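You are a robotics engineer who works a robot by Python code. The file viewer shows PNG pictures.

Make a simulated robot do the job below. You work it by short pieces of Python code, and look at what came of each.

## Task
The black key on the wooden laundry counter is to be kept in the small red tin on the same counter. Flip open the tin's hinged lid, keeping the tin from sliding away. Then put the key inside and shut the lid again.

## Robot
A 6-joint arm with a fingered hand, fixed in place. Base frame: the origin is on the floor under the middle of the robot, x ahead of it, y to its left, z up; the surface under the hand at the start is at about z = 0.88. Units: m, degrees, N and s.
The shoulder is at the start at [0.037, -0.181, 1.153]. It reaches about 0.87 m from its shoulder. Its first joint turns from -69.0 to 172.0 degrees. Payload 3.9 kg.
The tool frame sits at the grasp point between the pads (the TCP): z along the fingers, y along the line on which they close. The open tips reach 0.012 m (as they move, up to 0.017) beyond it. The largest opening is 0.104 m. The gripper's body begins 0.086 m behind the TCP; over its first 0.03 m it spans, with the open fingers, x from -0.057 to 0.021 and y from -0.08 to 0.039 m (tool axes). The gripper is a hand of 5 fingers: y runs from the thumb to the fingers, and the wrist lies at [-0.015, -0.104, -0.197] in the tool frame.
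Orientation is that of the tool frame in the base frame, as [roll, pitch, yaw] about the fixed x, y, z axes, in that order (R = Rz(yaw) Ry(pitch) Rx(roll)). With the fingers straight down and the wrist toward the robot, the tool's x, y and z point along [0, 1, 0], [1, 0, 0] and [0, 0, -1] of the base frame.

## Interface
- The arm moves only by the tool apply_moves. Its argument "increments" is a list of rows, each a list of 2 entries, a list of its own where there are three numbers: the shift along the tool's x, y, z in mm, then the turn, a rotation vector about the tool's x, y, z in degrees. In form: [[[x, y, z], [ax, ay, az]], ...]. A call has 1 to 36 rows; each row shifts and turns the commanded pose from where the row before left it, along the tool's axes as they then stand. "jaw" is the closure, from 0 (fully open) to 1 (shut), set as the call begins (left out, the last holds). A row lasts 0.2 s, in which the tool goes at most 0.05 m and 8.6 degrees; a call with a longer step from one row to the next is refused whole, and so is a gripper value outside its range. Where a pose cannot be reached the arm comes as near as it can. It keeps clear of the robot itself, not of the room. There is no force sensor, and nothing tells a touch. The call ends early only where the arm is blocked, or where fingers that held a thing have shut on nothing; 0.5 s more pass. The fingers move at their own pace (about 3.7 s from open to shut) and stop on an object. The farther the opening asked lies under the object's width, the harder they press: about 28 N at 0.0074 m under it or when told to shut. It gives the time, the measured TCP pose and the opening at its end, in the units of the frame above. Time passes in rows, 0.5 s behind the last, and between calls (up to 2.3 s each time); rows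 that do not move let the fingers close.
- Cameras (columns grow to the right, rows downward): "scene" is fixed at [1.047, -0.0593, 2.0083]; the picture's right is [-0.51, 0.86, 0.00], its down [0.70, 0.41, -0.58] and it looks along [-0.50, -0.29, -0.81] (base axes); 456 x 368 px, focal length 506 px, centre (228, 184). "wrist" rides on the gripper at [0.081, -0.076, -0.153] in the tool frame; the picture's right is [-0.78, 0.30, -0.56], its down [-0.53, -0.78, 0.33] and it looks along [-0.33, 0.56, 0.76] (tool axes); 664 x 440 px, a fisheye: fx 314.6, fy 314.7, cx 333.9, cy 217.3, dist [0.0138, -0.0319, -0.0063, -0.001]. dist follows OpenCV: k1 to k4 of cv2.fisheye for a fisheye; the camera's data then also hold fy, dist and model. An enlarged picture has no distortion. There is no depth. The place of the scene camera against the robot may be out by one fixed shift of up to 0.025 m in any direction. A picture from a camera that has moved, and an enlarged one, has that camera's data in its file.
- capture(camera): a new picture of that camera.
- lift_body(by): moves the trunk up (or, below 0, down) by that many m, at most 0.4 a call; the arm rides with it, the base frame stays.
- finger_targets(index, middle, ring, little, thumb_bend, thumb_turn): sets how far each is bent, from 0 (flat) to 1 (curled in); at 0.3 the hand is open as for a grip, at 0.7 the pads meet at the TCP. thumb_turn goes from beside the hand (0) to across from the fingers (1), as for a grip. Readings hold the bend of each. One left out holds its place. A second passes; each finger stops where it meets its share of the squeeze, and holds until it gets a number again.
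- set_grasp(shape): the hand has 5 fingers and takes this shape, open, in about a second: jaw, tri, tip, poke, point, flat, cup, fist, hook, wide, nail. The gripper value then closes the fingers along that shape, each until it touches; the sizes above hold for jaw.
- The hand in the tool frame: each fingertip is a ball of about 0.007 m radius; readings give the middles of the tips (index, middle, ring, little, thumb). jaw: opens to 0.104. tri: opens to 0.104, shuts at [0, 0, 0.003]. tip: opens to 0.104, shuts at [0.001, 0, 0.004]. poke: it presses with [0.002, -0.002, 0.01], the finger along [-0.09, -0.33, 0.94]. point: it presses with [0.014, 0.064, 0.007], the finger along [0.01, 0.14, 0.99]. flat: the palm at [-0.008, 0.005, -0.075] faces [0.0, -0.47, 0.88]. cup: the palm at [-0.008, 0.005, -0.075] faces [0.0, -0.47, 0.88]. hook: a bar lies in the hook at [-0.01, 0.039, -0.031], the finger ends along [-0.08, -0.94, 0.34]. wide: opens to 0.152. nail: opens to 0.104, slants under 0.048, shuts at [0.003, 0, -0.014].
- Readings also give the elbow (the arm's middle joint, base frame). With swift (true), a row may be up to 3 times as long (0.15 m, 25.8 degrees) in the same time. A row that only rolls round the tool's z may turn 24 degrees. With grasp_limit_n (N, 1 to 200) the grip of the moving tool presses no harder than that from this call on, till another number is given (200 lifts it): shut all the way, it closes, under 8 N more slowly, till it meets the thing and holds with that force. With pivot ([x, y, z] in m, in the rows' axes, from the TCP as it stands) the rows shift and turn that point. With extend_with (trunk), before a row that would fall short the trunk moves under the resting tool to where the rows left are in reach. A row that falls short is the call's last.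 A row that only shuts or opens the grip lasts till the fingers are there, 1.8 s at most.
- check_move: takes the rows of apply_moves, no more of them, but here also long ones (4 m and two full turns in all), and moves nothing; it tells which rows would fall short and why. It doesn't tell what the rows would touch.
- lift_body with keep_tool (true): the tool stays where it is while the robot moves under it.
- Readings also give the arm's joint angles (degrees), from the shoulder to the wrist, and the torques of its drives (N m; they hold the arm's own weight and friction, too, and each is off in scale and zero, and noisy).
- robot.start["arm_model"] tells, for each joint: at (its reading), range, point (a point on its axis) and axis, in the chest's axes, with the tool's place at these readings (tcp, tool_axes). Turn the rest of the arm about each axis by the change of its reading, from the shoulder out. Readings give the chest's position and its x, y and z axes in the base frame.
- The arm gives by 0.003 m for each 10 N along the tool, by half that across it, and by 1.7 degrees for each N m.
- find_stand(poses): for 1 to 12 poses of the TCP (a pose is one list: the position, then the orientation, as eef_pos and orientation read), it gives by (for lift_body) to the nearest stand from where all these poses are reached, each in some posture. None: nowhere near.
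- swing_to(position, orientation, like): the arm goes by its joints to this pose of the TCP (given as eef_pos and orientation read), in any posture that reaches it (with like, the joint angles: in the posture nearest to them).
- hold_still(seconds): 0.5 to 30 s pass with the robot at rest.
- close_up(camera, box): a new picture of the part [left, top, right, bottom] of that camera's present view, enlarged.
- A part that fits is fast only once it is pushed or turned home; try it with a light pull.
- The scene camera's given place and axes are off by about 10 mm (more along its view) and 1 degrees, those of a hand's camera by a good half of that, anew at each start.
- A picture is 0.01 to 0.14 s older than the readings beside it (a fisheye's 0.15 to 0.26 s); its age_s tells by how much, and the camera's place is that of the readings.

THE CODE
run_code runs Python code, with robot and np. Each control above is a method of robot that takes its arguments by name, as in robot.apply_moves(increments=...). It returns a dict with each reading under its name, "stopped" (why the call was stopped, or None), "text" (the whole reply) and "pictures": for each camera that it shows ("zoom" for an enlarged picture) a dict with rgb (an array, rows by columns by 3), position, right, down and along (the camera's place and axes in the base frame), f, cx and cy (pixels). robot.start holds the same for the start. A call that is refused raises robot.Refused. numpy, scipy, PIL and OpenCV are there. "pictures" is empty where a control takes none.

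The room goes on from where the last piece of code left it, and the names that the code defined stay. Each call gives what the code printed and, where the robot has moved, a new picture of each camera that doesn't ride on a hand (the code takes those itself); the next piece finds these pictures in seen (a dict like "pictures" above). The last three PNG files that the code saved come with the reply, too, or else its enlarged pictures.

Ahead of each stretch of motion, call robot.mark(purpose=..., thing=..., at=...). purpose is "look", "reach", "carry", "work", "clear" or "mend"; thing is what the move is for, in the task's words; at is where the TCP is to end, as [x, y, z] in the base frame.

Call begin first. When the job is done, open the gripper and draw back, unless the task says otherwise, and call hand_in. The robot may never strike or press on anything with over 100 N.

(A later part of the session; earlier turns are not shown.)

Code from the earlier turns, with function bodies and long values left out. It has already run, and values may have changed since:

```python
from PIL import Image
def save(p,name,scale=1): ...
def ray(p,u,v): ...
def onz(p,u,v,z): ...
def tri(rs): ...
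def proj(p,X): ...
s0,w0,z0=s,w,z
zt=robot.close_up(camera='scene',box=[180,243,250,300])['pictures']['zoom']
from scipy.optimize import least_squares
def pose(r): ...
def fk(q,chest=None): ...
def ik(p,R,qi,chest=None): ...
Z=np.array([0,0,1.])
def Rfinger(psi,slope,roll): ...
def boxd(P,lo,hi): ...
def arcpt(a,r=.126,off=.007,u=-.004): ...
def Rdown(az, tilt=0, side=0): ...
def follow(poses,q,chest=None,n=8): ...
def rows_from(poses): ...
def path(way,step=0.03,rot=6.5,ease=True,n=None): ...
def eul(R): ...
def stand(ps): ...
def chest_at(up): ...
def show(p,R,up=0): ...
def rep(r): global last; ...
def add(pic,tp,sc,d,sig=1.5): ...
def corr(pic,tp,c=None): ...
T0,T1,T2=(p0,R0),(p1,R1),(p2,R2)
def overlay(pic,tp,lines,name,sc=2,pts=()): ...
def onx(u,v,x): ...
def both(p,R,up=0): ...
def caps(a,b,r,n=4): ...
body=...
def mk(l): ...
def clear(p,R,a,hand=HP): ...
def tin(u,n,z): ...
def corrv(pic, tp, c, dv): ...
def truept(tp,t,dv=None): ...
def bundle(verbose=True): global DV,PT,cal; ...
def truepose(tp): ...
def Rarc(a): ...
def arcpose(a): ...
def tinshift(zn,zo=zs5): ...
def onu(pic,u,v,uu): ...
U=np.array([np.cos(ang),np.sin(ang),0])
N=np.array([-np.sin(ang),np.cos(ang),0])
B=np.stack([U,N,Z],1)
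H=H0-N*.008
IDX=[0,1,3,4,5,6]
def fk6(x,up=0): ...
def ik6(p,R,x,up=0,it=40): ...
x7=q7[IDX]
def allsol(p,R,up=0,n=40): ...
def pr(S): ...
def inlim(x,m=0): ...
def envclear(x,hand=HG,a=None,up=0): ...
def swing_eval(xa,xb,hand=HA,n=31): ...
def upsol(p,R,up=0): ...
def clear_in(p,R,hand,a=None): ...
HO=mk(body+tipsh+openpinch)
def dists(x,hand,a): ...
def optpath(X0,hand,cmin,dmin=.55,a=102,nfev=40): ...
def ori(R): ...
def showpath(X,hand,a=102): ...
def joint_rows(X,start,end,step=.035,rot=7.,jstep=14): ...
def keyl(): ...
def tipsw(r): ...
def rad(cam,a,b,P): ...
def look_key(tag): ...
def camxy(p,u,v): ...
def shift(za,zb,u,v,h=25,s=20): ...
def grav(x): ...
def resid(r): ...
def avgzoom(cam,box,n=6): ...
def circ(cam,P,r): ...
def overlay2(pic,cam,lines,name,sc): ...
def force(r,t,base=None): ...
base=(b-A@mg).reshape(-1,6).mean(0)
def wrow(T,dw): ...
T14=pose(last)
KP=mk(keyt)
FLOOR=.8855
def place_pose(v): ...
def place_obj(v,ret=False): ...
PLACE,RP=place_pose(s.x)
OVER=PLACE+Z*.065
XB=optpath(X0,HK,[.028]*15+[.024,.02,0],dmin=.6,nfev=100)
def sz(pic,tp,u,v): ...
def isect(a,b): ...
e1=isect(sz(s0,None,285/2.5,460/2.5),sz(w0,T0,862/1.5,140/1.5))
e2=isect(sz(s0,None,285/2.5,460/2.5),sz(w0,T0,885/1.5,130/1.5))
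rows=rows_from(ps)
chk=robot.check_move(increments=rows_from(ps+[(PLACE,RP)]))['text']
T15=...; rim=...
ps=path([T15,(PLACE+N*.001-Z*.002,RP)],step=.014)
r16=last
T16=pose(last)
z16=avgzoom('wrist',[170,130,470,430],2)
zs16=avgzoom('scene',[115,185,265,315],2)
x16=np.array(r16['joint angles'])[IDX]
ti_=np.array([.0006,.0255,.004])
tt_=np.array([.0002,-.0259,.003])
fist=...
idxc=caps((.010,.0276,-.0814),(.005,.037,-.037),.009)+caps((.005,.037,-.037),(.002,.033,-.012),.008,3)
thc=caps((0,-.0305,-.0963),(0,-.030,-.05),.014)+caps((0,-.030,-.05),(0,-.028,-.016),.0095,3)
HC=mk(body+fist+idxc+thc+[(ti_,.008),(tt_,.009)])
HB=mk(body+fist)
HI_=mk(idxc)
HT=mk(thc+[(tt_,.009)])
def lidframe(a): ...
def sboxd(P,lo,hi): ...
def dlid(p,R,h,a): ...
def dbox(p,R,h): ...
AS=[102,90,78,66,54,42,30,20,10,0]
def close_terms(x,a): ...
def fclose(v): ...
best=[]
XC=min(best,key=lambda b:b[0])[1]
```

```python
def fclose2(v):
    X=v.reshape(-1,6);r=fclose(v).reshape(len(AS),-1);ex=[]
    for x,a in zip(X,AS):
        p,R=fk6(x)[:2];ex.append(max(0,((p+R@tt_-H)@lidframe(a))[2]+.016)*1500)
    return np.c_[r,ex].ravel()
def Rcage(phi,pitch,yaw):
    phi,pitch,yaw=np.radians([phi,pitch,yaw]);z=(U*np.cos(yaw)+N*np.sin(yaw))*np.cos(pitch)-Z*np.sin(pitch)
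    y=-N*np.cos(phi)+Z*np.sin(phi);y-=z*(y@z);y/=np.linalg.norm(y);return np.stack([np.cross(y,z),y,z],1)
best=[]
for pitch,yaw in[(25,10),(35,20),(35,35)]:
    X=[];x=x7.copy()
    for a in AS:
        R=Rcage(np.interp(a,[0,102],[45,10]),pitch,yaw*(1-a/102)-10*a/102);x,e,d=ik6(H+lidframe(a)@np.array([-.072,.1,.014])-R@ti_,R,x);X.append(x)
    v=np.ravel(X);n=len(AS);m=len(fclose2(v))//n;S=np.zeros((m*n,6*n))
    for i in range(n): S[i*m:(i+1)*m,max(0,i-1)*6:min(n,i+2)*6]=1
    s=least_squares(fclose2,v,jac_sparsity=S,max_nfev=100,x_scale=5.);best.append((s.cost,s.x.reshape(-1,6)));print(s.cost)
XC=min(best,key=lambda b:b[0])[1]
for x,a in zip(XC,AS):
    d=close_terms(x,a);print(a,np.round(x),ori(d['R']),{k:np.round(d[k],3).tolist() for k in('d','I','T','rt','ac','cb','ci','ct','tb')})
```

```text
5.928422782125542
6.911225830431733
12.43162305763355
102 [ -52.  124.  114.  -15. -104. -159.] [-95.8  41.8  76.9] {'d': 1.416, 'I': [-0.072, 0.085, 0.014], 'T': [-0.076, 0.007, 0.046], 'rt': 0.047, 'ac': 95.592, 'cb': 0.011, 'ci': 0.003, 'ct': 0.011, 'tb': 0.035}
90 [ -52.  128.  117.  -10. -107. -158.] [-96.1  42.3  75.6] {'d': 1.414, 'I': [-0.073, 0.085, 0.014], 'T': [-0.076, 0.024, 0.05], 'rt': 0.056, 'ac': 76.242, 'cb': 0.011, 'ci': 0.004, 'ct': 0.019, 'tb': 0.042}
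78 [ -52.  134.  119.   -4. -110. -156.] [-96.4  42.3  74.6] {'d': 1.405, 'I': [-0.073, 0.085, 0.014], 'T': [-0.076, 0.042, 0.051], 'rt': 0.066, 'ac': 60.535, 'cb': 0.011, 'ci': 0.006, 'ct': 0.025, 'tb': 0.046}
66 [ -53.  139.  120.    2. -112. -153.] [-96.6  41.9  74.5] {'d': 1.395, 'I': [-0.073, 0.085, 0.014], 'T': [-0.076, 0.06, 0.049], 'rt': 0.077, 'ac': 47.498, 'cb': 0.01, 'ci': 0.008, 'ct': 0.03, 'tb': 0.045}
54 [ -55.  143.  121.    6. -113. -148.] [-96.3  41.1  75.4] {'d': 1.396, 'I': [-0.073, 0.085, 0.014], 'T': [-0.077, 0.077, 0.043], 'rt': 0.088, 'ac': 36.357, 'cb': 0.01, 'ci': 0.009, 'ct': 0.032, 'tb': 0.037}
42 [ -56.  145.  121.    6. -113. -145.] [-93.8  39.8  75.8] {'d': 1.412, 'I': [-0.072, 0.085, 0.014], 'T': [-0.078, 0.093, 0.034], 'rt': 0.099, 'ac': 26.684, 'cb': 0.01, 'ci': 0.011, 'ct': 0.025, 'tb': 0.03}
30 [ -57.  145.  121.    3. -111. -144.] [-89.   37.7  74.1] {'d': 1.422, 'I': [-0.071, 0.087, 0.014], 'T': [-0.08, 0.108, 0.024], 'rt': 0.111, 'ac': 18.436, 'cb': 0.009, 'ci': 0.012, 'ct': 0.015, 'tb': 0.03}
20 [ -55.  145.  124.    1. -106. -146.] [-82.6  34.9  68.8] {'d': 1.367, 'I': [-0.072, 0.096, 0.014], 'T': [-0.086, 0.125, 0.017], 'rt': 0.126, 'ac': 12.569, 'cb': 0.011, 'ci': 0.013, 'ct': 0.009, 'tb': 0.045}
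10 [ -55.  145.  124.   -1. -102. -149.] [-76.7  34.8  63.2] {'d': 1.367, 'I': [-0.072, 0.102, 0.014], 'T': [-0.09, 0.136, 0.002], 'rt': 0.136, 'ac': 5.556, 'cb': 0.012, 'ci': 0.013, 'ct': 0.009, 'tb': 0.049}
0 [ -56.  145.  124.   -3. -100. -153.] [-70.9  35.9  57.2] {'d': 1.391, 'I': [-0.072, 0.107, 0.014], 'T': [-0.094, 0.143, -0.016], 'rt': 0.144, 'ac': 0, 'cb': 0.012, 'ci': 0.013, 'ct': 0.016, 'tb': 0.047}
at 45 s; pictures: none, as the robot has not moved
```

```python
ti_=np.array([.0003,.014,.0036]);tt_=np.array([.0002,-.0155,.003])
idxc=caps((.010,.0276,-.0814),(.005,.033,-.037),.009)+caps((.005,.033,-.037),(.002,.022,-.011),.008,3)
thc=caps((0,-.0305,-.0963),(0,-.025,-.05),.014)+caps((0,-.025,-.05),(0,-.019,-.016),.0095,3)
HB=mk(body+fist);HF=mk(idxc+thc);HC=mk(body+fist+idxc+thc+[(ti_,.009),(tt_,.010)])
AS=[108,102,90,78,66,54,42,30,20,10,0]
def push_terms(x,a):
    p,R,d,c,sh=dists(x,HB,min(a,102));M=lidframe(a)
    return dict(p=p,R=R,d=d,c=c,sh=sh,T=(p+R@tt_-H)@M,I=(p+R@ti_-H)@M,cf=dlid(p,R,HF,a))
def fpush(v):
    X=v.reshape(-1,6);D=[push_terms(x,a) for x,a in zip(X,AS)];r=[];m=lambda v:max(0,v)
    F=np.array([np.r_[d['T'][0]*3,.06*d['R'].ravel(),np.radians(x)*.015] for d,x in zip(D,X)])
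    for i,(d,x,a) in enumerate(zip(D,X,AS)):
        r+=[[(d['T'][2]-.0145)*1000,(d['T'][1]-np.interp(a,[0,102],[.094,.104]))*1000,d['T'][0]*100,m(.0135-d['I'][2])*600,m(.002-d['cf'])*600,m(.02-d['c'])*300,m(.07-d['sh'])*100,
             m(.65-d['d'])*10,m(x[1]-144),m(-155-x[3])*.5,m(-158-x[5])*.5,m(-62-x[0])]]
        r+=[(F[i+1]-2*F[i]+F[i-1])*60 if 1<i<len(AS)-1 else F[0]*0,(F[i]-F[i-1])*40 if i else F[0]*0]
    return np.concatenate(r)
X=[];x=XB[7].copy()
for a in AS:
    R=Rdown(np.interp(a,[0,102],[12,-8]),32,np.interp(a,[0,102],[3,25]));x,e,d=ik6(H+lidframe(a)@np.array([0,.1,.0145])-R@tt_,R,x);X.append(x)
v=np.ravel(X);n=len(AS);m=len(fpush(v))//n;S=np.zeros((m*n,6*n))
for i in range(n): S[i*m:(i+1)*m,max(0,i-1)*6:min(n,i+2)*6]=1
s=least_squares(fpush,v,jac_sparsity=S,max_nfev=100,x_scale=5.);XP=s.x.reshape(-1,6);print(s.cost)
for x,a in zip(XP,AS):
    d=push_terms(x,a);print(a,np.round(x),ori(d['R']),{k:np.round(d[k],3).tolist() for k in('d','T','I','c','cf','sh')})
UP=(T16[0]+Z*.06,RP);xu,e,d=ik6(*UP,x16)
X0=np.r_[[xu],XB[16:6:-1],[(XB[7]+XP[0])/2],[XP[0]]]
HC2=mk(body+fist+idxc+thc+[(np.array([0,.026,.004]),.009),(np.array([0,-.026,.003]),.01)])
XD=optpath(X0,HC,[0,.018]+[.022]*9+[.015,0],dmin=.6,nfev=100);showpath(XD,HC)
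```

```text
0.038296558951057255
108 [ -29.  124.   67. -129.  -29.  -75.] [-19.8  31.2  36.5] {'d': 0.939, 'T': [-0.0, 0.104, 0.015], 'I': [0.025, 0.119, 0.013], 'c': 0.031, 'cf': 0.006, 'sh': 0.142}
102 [ -28.  124.   68. -129.  -29.  -76.] [-19.2  31.2  36.3] {'d': 0.935, 'T': [-0.0, 0.104, 0.015], 'I': [0.025, 0.119, 0.015], 'c': 0.02, 'cf': 0.007, 'sh': 0.141}
90 [ -27.  126.   71. -127.  -26.  -77.] [-18.3  31.1  35.7] {'d': 0.918, 'T': [0.0, 0.103, 0.014], 'I': [0.025, 0.118, 0.018], 'c': 0.024, 'cf': 0.01, 'sh': 0.142}
78 [ -27.  127.   73. -123.  -25.  -80.] [-17.3  30.8  35. ] {'d': 0.916, 'T': [0.0, 0.102, 0.014], 'I': [0.025, 0.116, 0.02], 'c': 0.028, 'cf': 0.012, 'sh': 0.146}
66 [ -28.  129.   75. -119.  -24.  -84.] [-16.3  30.4  34.2] {'d': 0.925, 'T': [0.0, 0.1, 0.014], 'I': [0.026, 0.113, 0.022], 'c': 0.031, 'cf': 0.014, 'sh': 0.154}
54 [ -29.  131.   77. -113.  -24.  -88.] [-15.3  29.8  33.4] {'d': 0.945, 'T': [0.0, 0.099, 0.014], 'I': [0.026, 0.11, 0.024], 'c': 0.032, 'cf': 0.015, 'sh': 0.163}
42 [ -31.  133.   78. -108.  -24.  -93.] [-14.3  29.1  32.6] {'d': 0.971, 'T': [0.0, 0.098, 0.014], 'I': [0.026, 0.106, 0.026], 'c': 0.032, 'cf': 0.015, 'sh': 0.175}
30 [ -34.  134.   78. -103.  -24.  -98.] [-13.4  28.5  31.7] {'d': 1.006, 'T': [0.0, 0.097, 0.015], 'I': [0.026, 0.103, 0.027], 'c': 0.031, 'cf': 0.016, 'sh': 0.189}
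20 [ -36.  135.   78.  -99.  -25. -101.] [-12.6  28.   30.9] {'d': 1.04, 'T': [0.0, 0.096, 0.014], 'I': [0.026, 0.1, 0.027], 'c': 0.029, 'cf': 0.015, 'sh': 0.201}
10 [ -39.  136.   78.  -96.  -26. -104.] [-11.9  27.5  30.1] {'d': 1.079, 'T': [0.0, 0.095, 0.015], 'I': [0.026, 0.097, 0.028], 'c': 0.026, 'cf': 0.014, 'sh': 0.212}
0 [ -41.  137.   78.  -93.  -27. -107.] [-11.3  27.   29.2] {'d': 1.125, 'T': [-0.0, 0.094, 0.015], 'I': [0.026, 0.094, 0.027], 'c': 0.02, 'cf': 0.013, 'sh': 0.221}
[ -39.  143.   79.  -98.  -13. -129.] [0.016 0.075 0.01 ] [12.1 23.1 -6.9] 0.66 0.025 0.209
[ -36.  143.   78. -108.  -13. -117.] [0.025 0.067 0.041] [11.1 25.  -5.9] 0.72 0.023 0.182
[ -34.  144.   76. -117.  -14. -105.] [0.033 0.058 0.071] [10.  26.6 -4.6] 0.79 0.026 0.16
[ -32.  144.   74. -126.  -15.  -94.] [0.041 0.047 0.098] [ 8.5 28.  -2.9] 0.86 0.022 0.141
[ -31.  144.   71. -133.  -17.  -84.] [0.046 0.033 0.12 ] [ 6.5 29.1 -0.3] 0.95 0.022 0.123
[ -31.  143.   68. -140.  -20.  -76.] [0.05  0.015 0.139] [ 4.1 29.6  2.9] 1.04 0.029 0.107
[ -31.  142.   64. -144.  -23.  -68.] [ 0.053 -0.004  0.152] [ 1.4 29.7  6.5] 1.13 0.022 0.091
[ -32.  140.   60. -146.  -27.  -63.] [ 0.053 -0.024  0.158] [-1.6 29.4 10.3] 1.21 0.022 0.078
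[ -33.  138.   57. -147.  -30.  -61.] [ 0.051 -0.042  0.156] [-4.6 29.2 14.3] 1.25 0.022 0.071
[ -33.  136.   56. -145.  -32.  -61.] [ 0.046 -0.056  0.148] [-7.8 29.2 18.7] 1.25 0.022 0.073
[ -33.  133.   57. -141.  -32.  -63.] [ 0.038 -0.063  0.136] [-11.3  29.8  23.7] 1.2 0.022 0.085
[ -31.  129.   61. -136.  -31.  -68.] [ 0.026 -0.059  0.121] [-15.2  30.5  29.8] 1.1 0.017 0.109
[ -29.  124.   67. -129.  -29.  -75.] [ 0.012 -0.05   0.104] [-19.8  31.2  36.5] 0.94 0.01 0.142
at 45 s; pictures: none, as the robot has not moved
```

```python
def pushpose(a,m=.0145):
    x=np.array([np.interp(-a,-np.array(AS),XP[:,j]) for j in range(6)]);R=fk6(x)[1]
    return (H+lidframe(a)@np.array([0,np.interp(a,[0,102],[.090,.100]),m])-R@tt_,R)
xa,e,d=ik6(T16[0]+Z*.03,RP,x16)
XD2=np.r_[[x16],[xa],XD]
ps=joint_rows(XD2,T16,pushpose(109),step=.028,rot=6);rows=rows_from(ps);print(len(rows))
print([round(clear_in(p,R,HC2 if i<6 else HC),3) for i,(p,R) in enumerate(ps)])
chk=robot.check_move(increments=rows_from(ps+[pushpose(a) for a in(90,70,50,30,15,-1)]))['text'];print(chk)
if chk.startswith('every') and min(clear_in(p,R,HC) for p,R in ps)>.007:
    robot.mark(purpose='reach',thing="the tin's hinged lid",at=[float(v) for v in ps[-1][0]])
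    rep(robot.apply_moves(increments=rows,jaw=0.86));cmd=ps[-1]
    r17=last;T17=pose(last);print([(t-H)@lidframe(102) for t in tipsw(last)])
    w17=robot.capture(camera='wrist')['pictures']['wrist'];save(w17,'w17.png',1.6)
    zs17=avgzoom('scene',[115,185,265,315],2);overlay(zs17,None,rim[:1],'zs17.png',2.5)
    print(tinshift(robot.close_up(camera='scene',box=[135,200,255,315])['pictures']['zoom']))
```

```text
16
[np.float64(0.013), np.float64(0.013), np.float64(0.017), np.float64(0.021), np.float64(0.023), np.float64(0.022), np.float64(0.025), np.float64(0.02), np.float64(0.02), np.float64(0.028), np.float64(0.019), np.float64(0.02), np.float64(0.021), np.float64(0.023), np.float64(0.018), np.float64(0.014), np.float64(0.012)]
every row is in reach
fingertips at the last pose, as now bent (base frame): [[0.667, -0.369, 0.992], [0.618, -0.391, 1.015], [0.611, -0.409, 1.013], [0.609, -0.423, 1.012], [0.622, -0.36, 0.969]]
{'stopped': None, 'time_s': 48.7, 'eef_pos': [0.6189, -0.5007, 1.0592], 'orientation': [143.2, -30.8, 91.0], 'grip_width': 0.0104, 'bend': [0.64, 0.93, 0.95, 0.96, 0.66, 1.0], 'fingertips': [[0.0013, 0.0141, 0.0038], [-0.0092, -0.0036, -0.0468], [-0.0253, -0.0068, -0.0553], [-0.0372, -0.0078, -0.0615], [-0.0004, -0.0146, 0.0032]], 'joint angles': [-29.9, 123.8, 0.0, 66.8, -126.7, -29.3, -77.3], 'joint torques': [12.54, 11.86, -0.25, -4.5, 0.45, -0.53, 0.08], 'elbow': [0.169, -0.4609, 1.2841], 'chest position': [-0.002, -0.006, 1.1557]}
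[array([0.0269, 0.1104, 0.0239]), array([0.0026, 0.0951, 0.0247])]
[(array([0., 0., 0.]), 0.99), (array([0., 0., 0.]), 0.99)]
at 49 s; pictures: scene, w17.png, zs17.png
```

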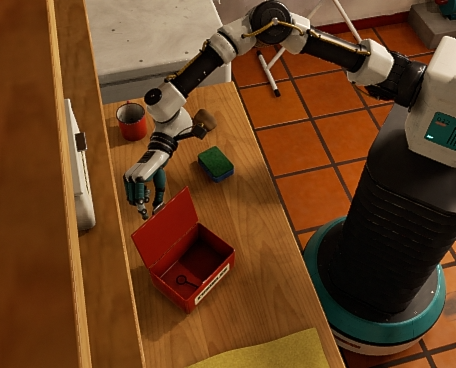

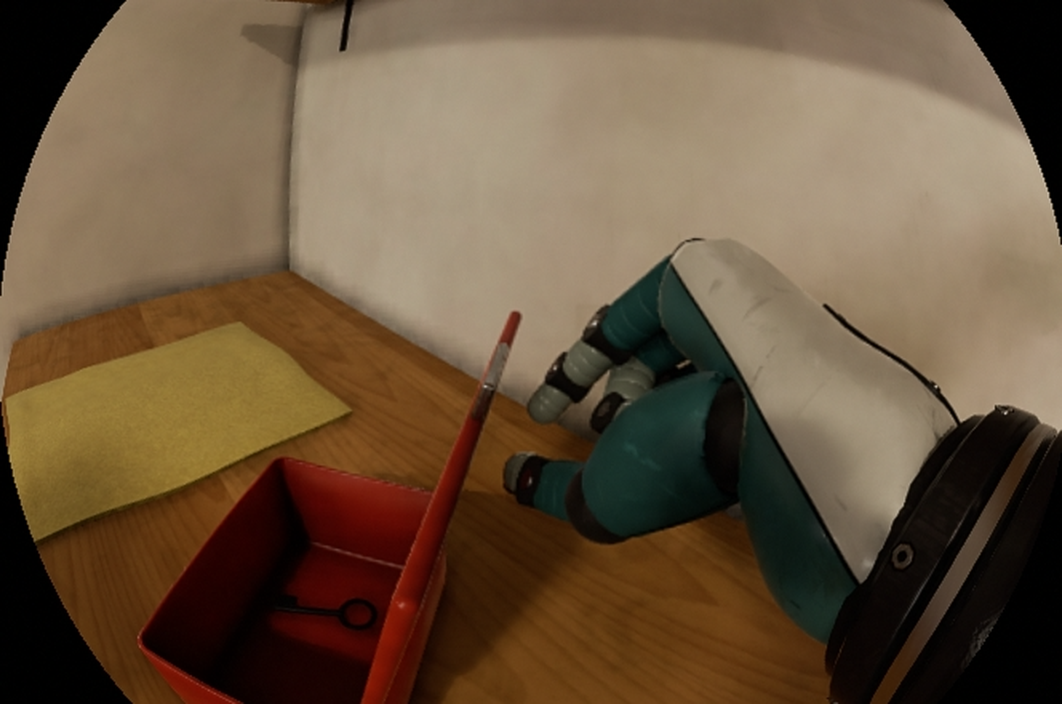

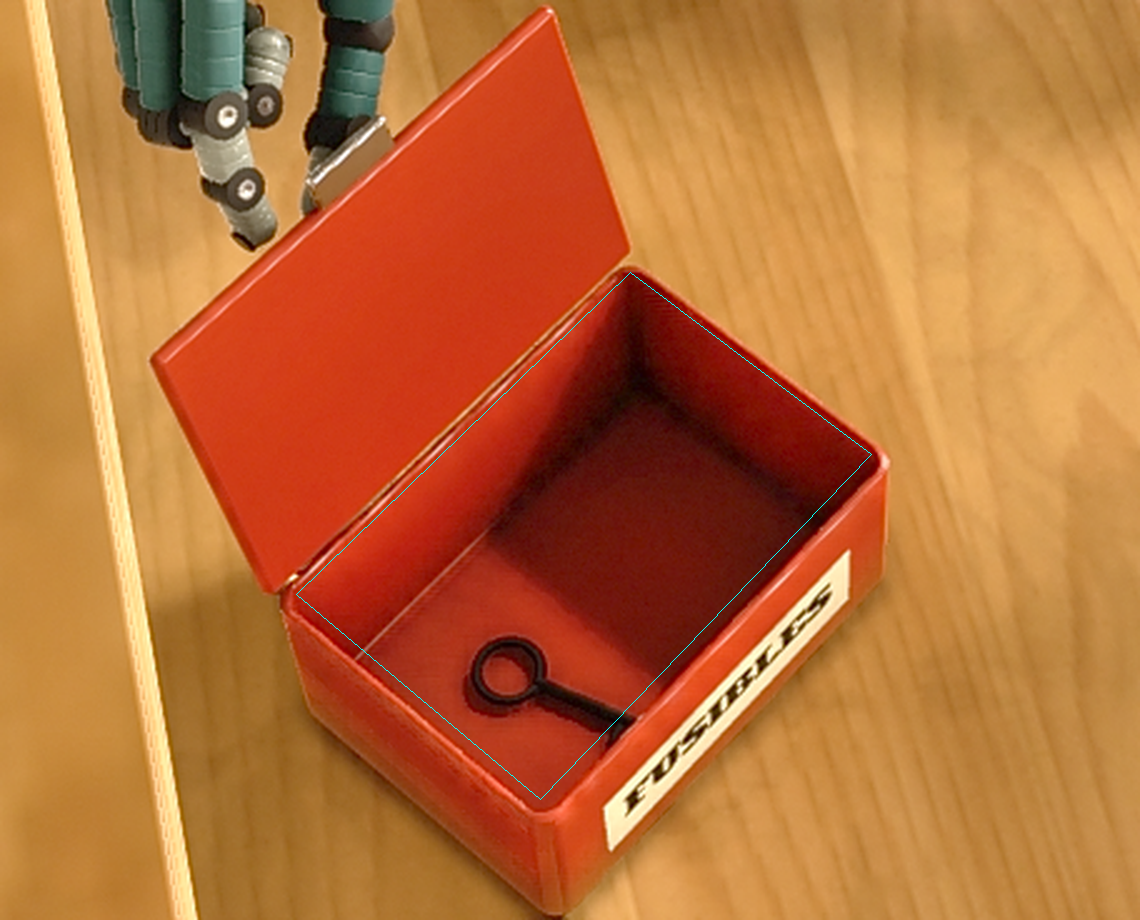

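```python
robot.mark(purpose='work',thing="the tin's hinged lid",at=[float(v) for v in pushpose(0)[0]])
ps=[T17]+[pushpose(a) for a in(106,102,97,91,84,77,70,63,56,50,46)]
rep(robot.apply_moves(increments=rows_from(ps)));cmd=ps[-1]
r18=last;T18=pose(last);print([(t-H)@lidframe(46) for t in tipsw(last)],force(last,(0,0,.01),base))
w18=robot.capture(camera='wrist')['pictures']['wrist'];save(w18,'w18.png',1.6)
zs18=robot.close_up(camera='scene',box=[135,200,255,315])['pictures']['zoom'];save(zs18,'zs18.png',2)
print(tinshift(zs18))
```

```text
{'stopped': None, 'time_s': 51.3, 'eef_pos': [0.6342, -0.4038, 1.0517], 'orientation': [145.8, -28.3, 93.1], 'grip_width': 0.0104, 'bend': [0.64, 0.93, 0.95, 0.96, 0.66, 1.0], 'fingertips': [[0.0013, 0.0141, 0.0038], [-0.0092, -0.0036, -0.0468], [-0.0253, -0.0068, -0.0553], [-0.0372, -0.0078, -0.0615], [-0.0004, -0.0146, 0.0032]], 'joint angles': [-30.0, 131.0, 0.0, 77.9, -110.3, -23.5, -92.3], 'joint torques': [14.36, 9.29, -0.02, -4.52, 0.48, -0.76, 0.01], 'elbow': [0.1881, -0.4309, 1.3114], 'chest position': [-0.0019, -0.004, 1.1558]}
[array([0.0246, 0.1051, 0.0281]), array([-0.0001,  0.0947,  0.0178])] (array([ 5.2,  5.3, -2.4]), array([-0.4,  1.9, -0.9, -1.6,  0.1,  1.2]), array([ 0.54, -0.19, -0.41, -0.46, -0.01,  0.04]))
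[(array([0., 0., 0.]), 0.99), (array([0., 0., 0.]), 0.99)]
at 51 s; pictures: scene, w18.png, zs18.png
```

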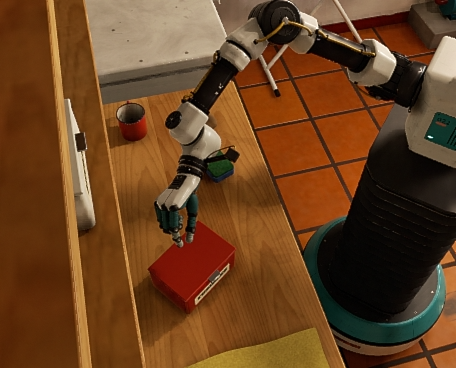

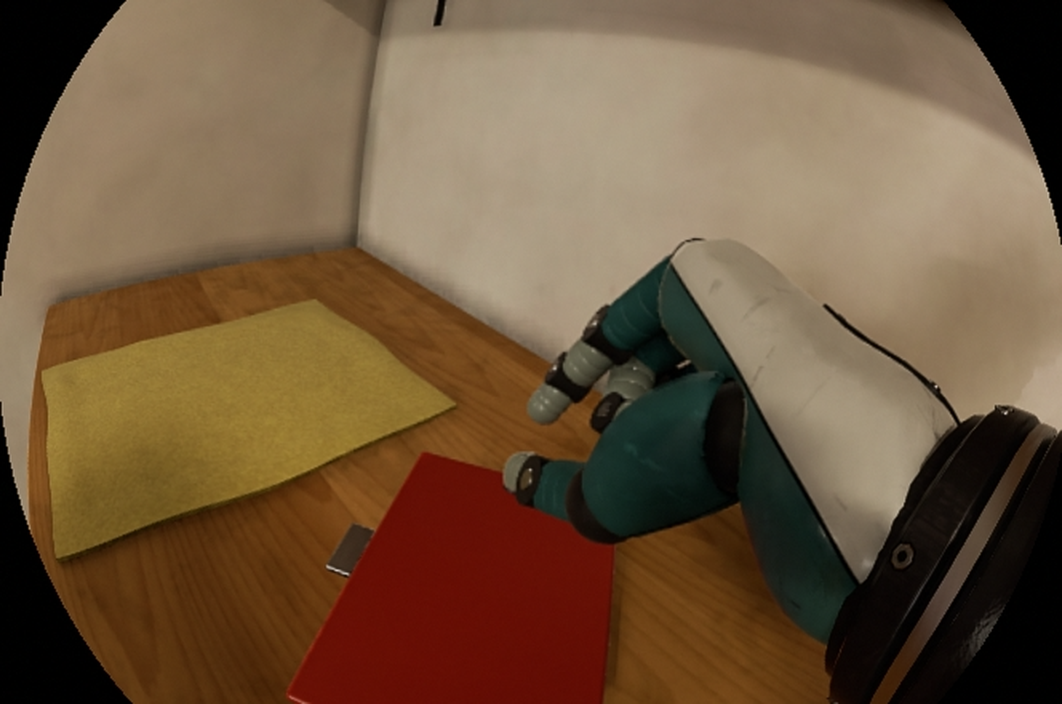

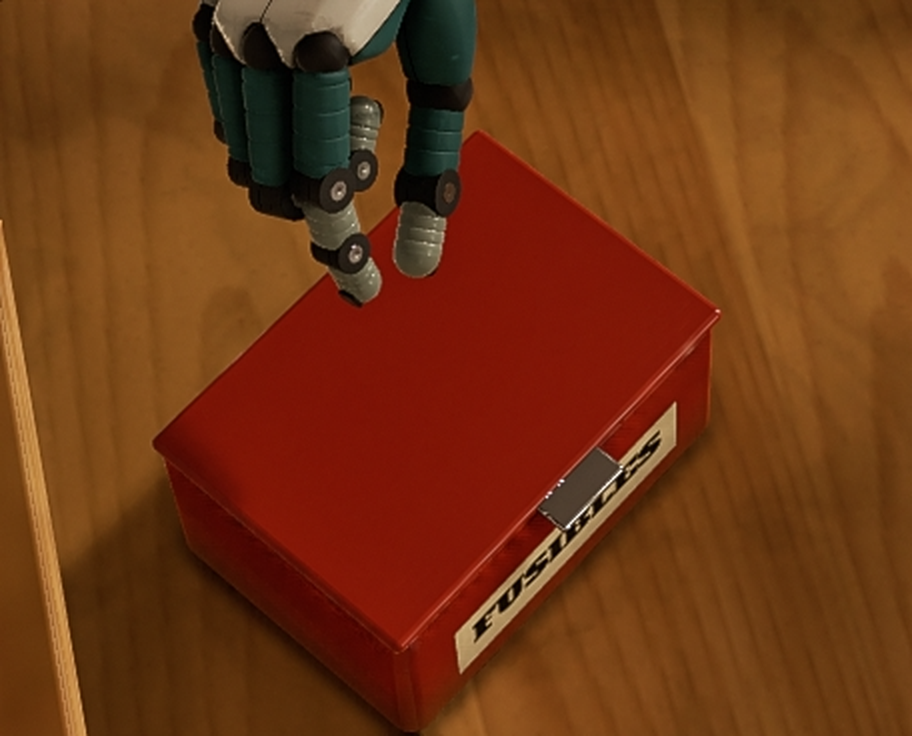

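```python
zt2=robot.close_up(camera='scene',box=[178,241.5,248,298.5])['pictures']['zoom']
print('px/mm',zt['f']/1150)
for nm,(u,v,h) in {'labelR':(318,178,22),'labelL':(165,338,14),'tab':(218,236,22),'tab2':(252,195,14),'lid corner':(372,52,16)}.items(): print(nm,shift(zt,zt2,u,v,h,12))
Image.fromarray(np.concatenate([zt['rgb'],zt2['rgb']],1)).resize((1368,552),Image.LANCZOS).save('cmp.png')
```

```text
px/mm 2.8380869565217393
labelR [-1.33 -1.67  0.99]
labelL [ 0.67 -0.67  0.99]
tab [-0.33 -1.33  0.97]
tab2 [-0.67 -1.33  0.98]
lid corner [-2.67 -2.    0.97]
at 51 s; pictures: cmp.png
```

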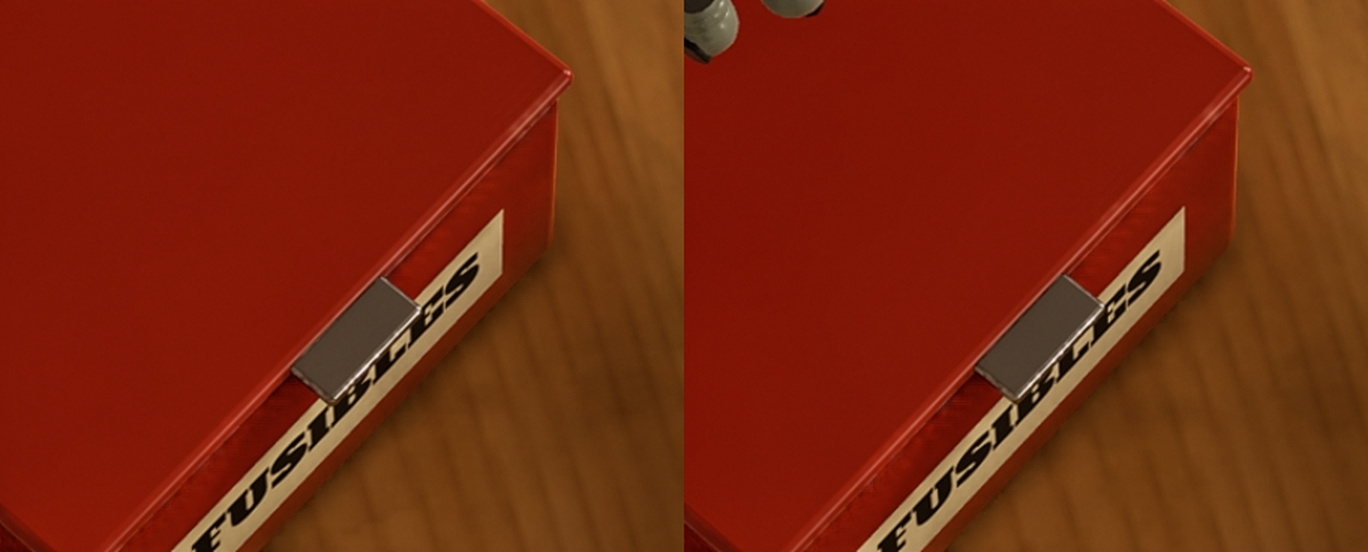

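```python
x18=np.array(r18['joint angles'])[IDX]
xe=np.array([-17,127,90,-85,-23,-118.]);pe,Re=fk6(xe)[:2]
XE=np.linspace(x18,xe,6);showpath(XE,HO,0)
ps=joint_rows(XE,T18,(pe,Re),step=.022,rot=5)
chk=robot.check_move(increments=rows_from(ps))['text'];print(chk)
if chk.startswith('every') and min(dists(x,HO,0)[2] for x in XE)>.4:
    robot.mark(purpose='clear',thing='the small red tin',at=[float(v) for v in pe])
    rep(robot.apply_moves(increments=rows_from(ps),jaw=0.0,grasp_limit_n=200))
    sf=robot.capture(camera='scene')['pictures']['scene']
    Image.fromarray(np.concatenate([s0['rgb'],sf['rgb']],1)).resize((1596,644),Image.LANCZOS).save('cmp.png')
    save(robot.capture(camera='wrist')['pictures']['wrist'],'wf.png',1.5)
```

```text
[ -30.  131.   78. -110.  -24.  -92.] [0.009 0.052 0.091] [-14.8  29.7  33. ] 0.93 0.046 0.173
[ -27.  130.   80. -105.  -23.  -97.] [0.007 0.065 0.111] [-15.9  32.1  35.2] 0.88 0.065 0.173
[ -25.  129.   83. -100.  -23. -103.] [0.004 0.077 0.132] [-17.3  34.2  37.5] 0.83 0.084 0.173
[ -22.  129.   85.  -95.  -23. -108.] [0.    0.088 0.153] [-18.8  36.3  39.9] 0.78 0.103 0.175
[ -20.  128.   88.  -90.  -23. -113.] [-0.004  0.098  0.175] [-20.4  38.1  42.2] 0.73 0.123 0.178
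[ -17.  127.   90.  -85.  -23. -118.] [-0.009  0.108  0.196] [-22.2  39.7  44.6] 0.67 0.143 0.18
every row is in reach
fingertips at the last pose, as now bent (base frame): [[0.637, -0.344, 1.163], [0.591, -0.372, 1.174], [0.586, -0.388, 1.168], [0.582, -0.401, 1.165], [0.616, -0.337, 1.144]]
{'stopped': None, 'time_s': 53.9, 'eef_pos': [0.6241, -0.3436, 1.155], 'orientation': [130.7, -32.4, 99.7], 'grip_width': 0.0919, 'bend': [0.31, 0.93, 0.95, 0.96, 0.33, 0.97], 'fingertips': [[0.0004, 0.058, 0.0022], [-0.0092, -0.0036, -0.0468], [-0.0253, -0.0068, -0.0553], [-0.0372, -0.0078, -0.0615], [-0.0003, -0.0591, 0.0023]], 'joint angles': [-17.2, 127.0, 0.0, 90.4, -83.5, -23.0, -119.9], 'joint torques': [11.93, 10.13, 0.35, -3.37, 0.86, -1.15, -0.02], 'elbow': [0.1421, -0.4451, 1.3224], 'chest position': [-0.0022, -0.0039, 1.1557]}
at 55 s; pictures: scene, cmp.png, wf.png
```

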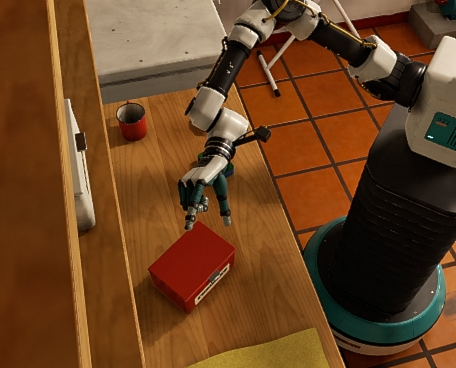

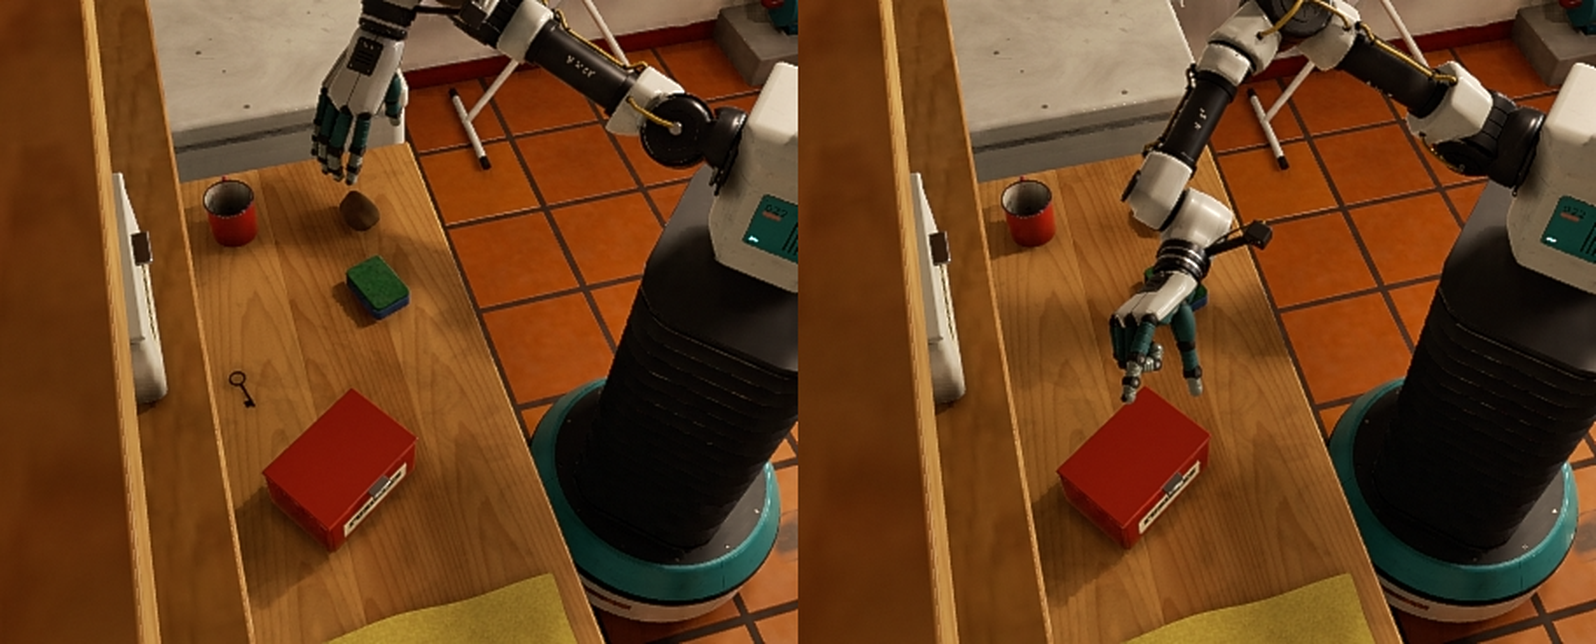

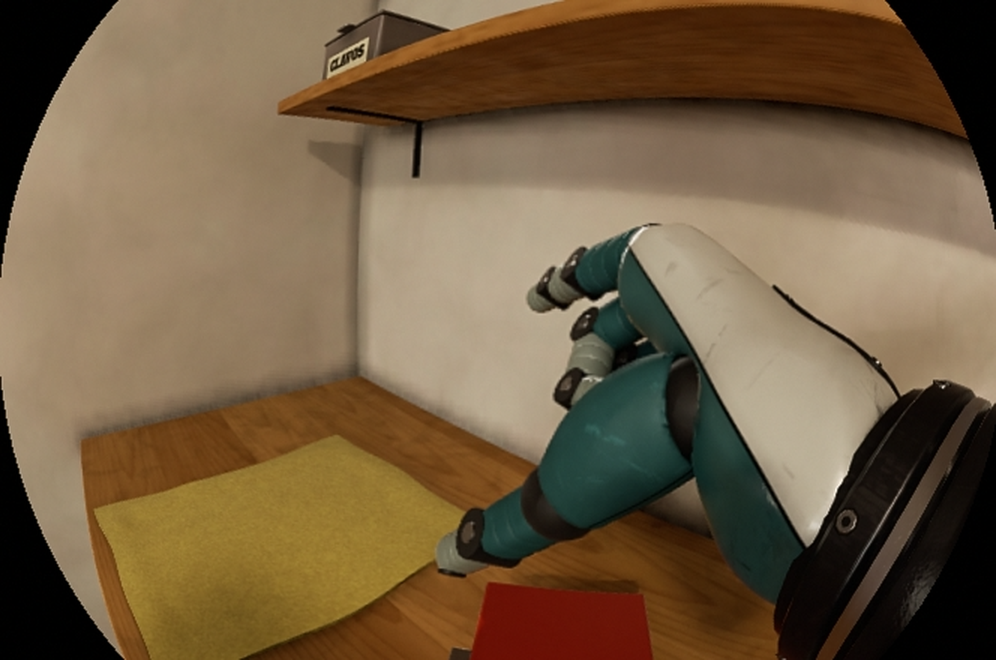

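Request:
hand_in()

```text
Handed in.
```

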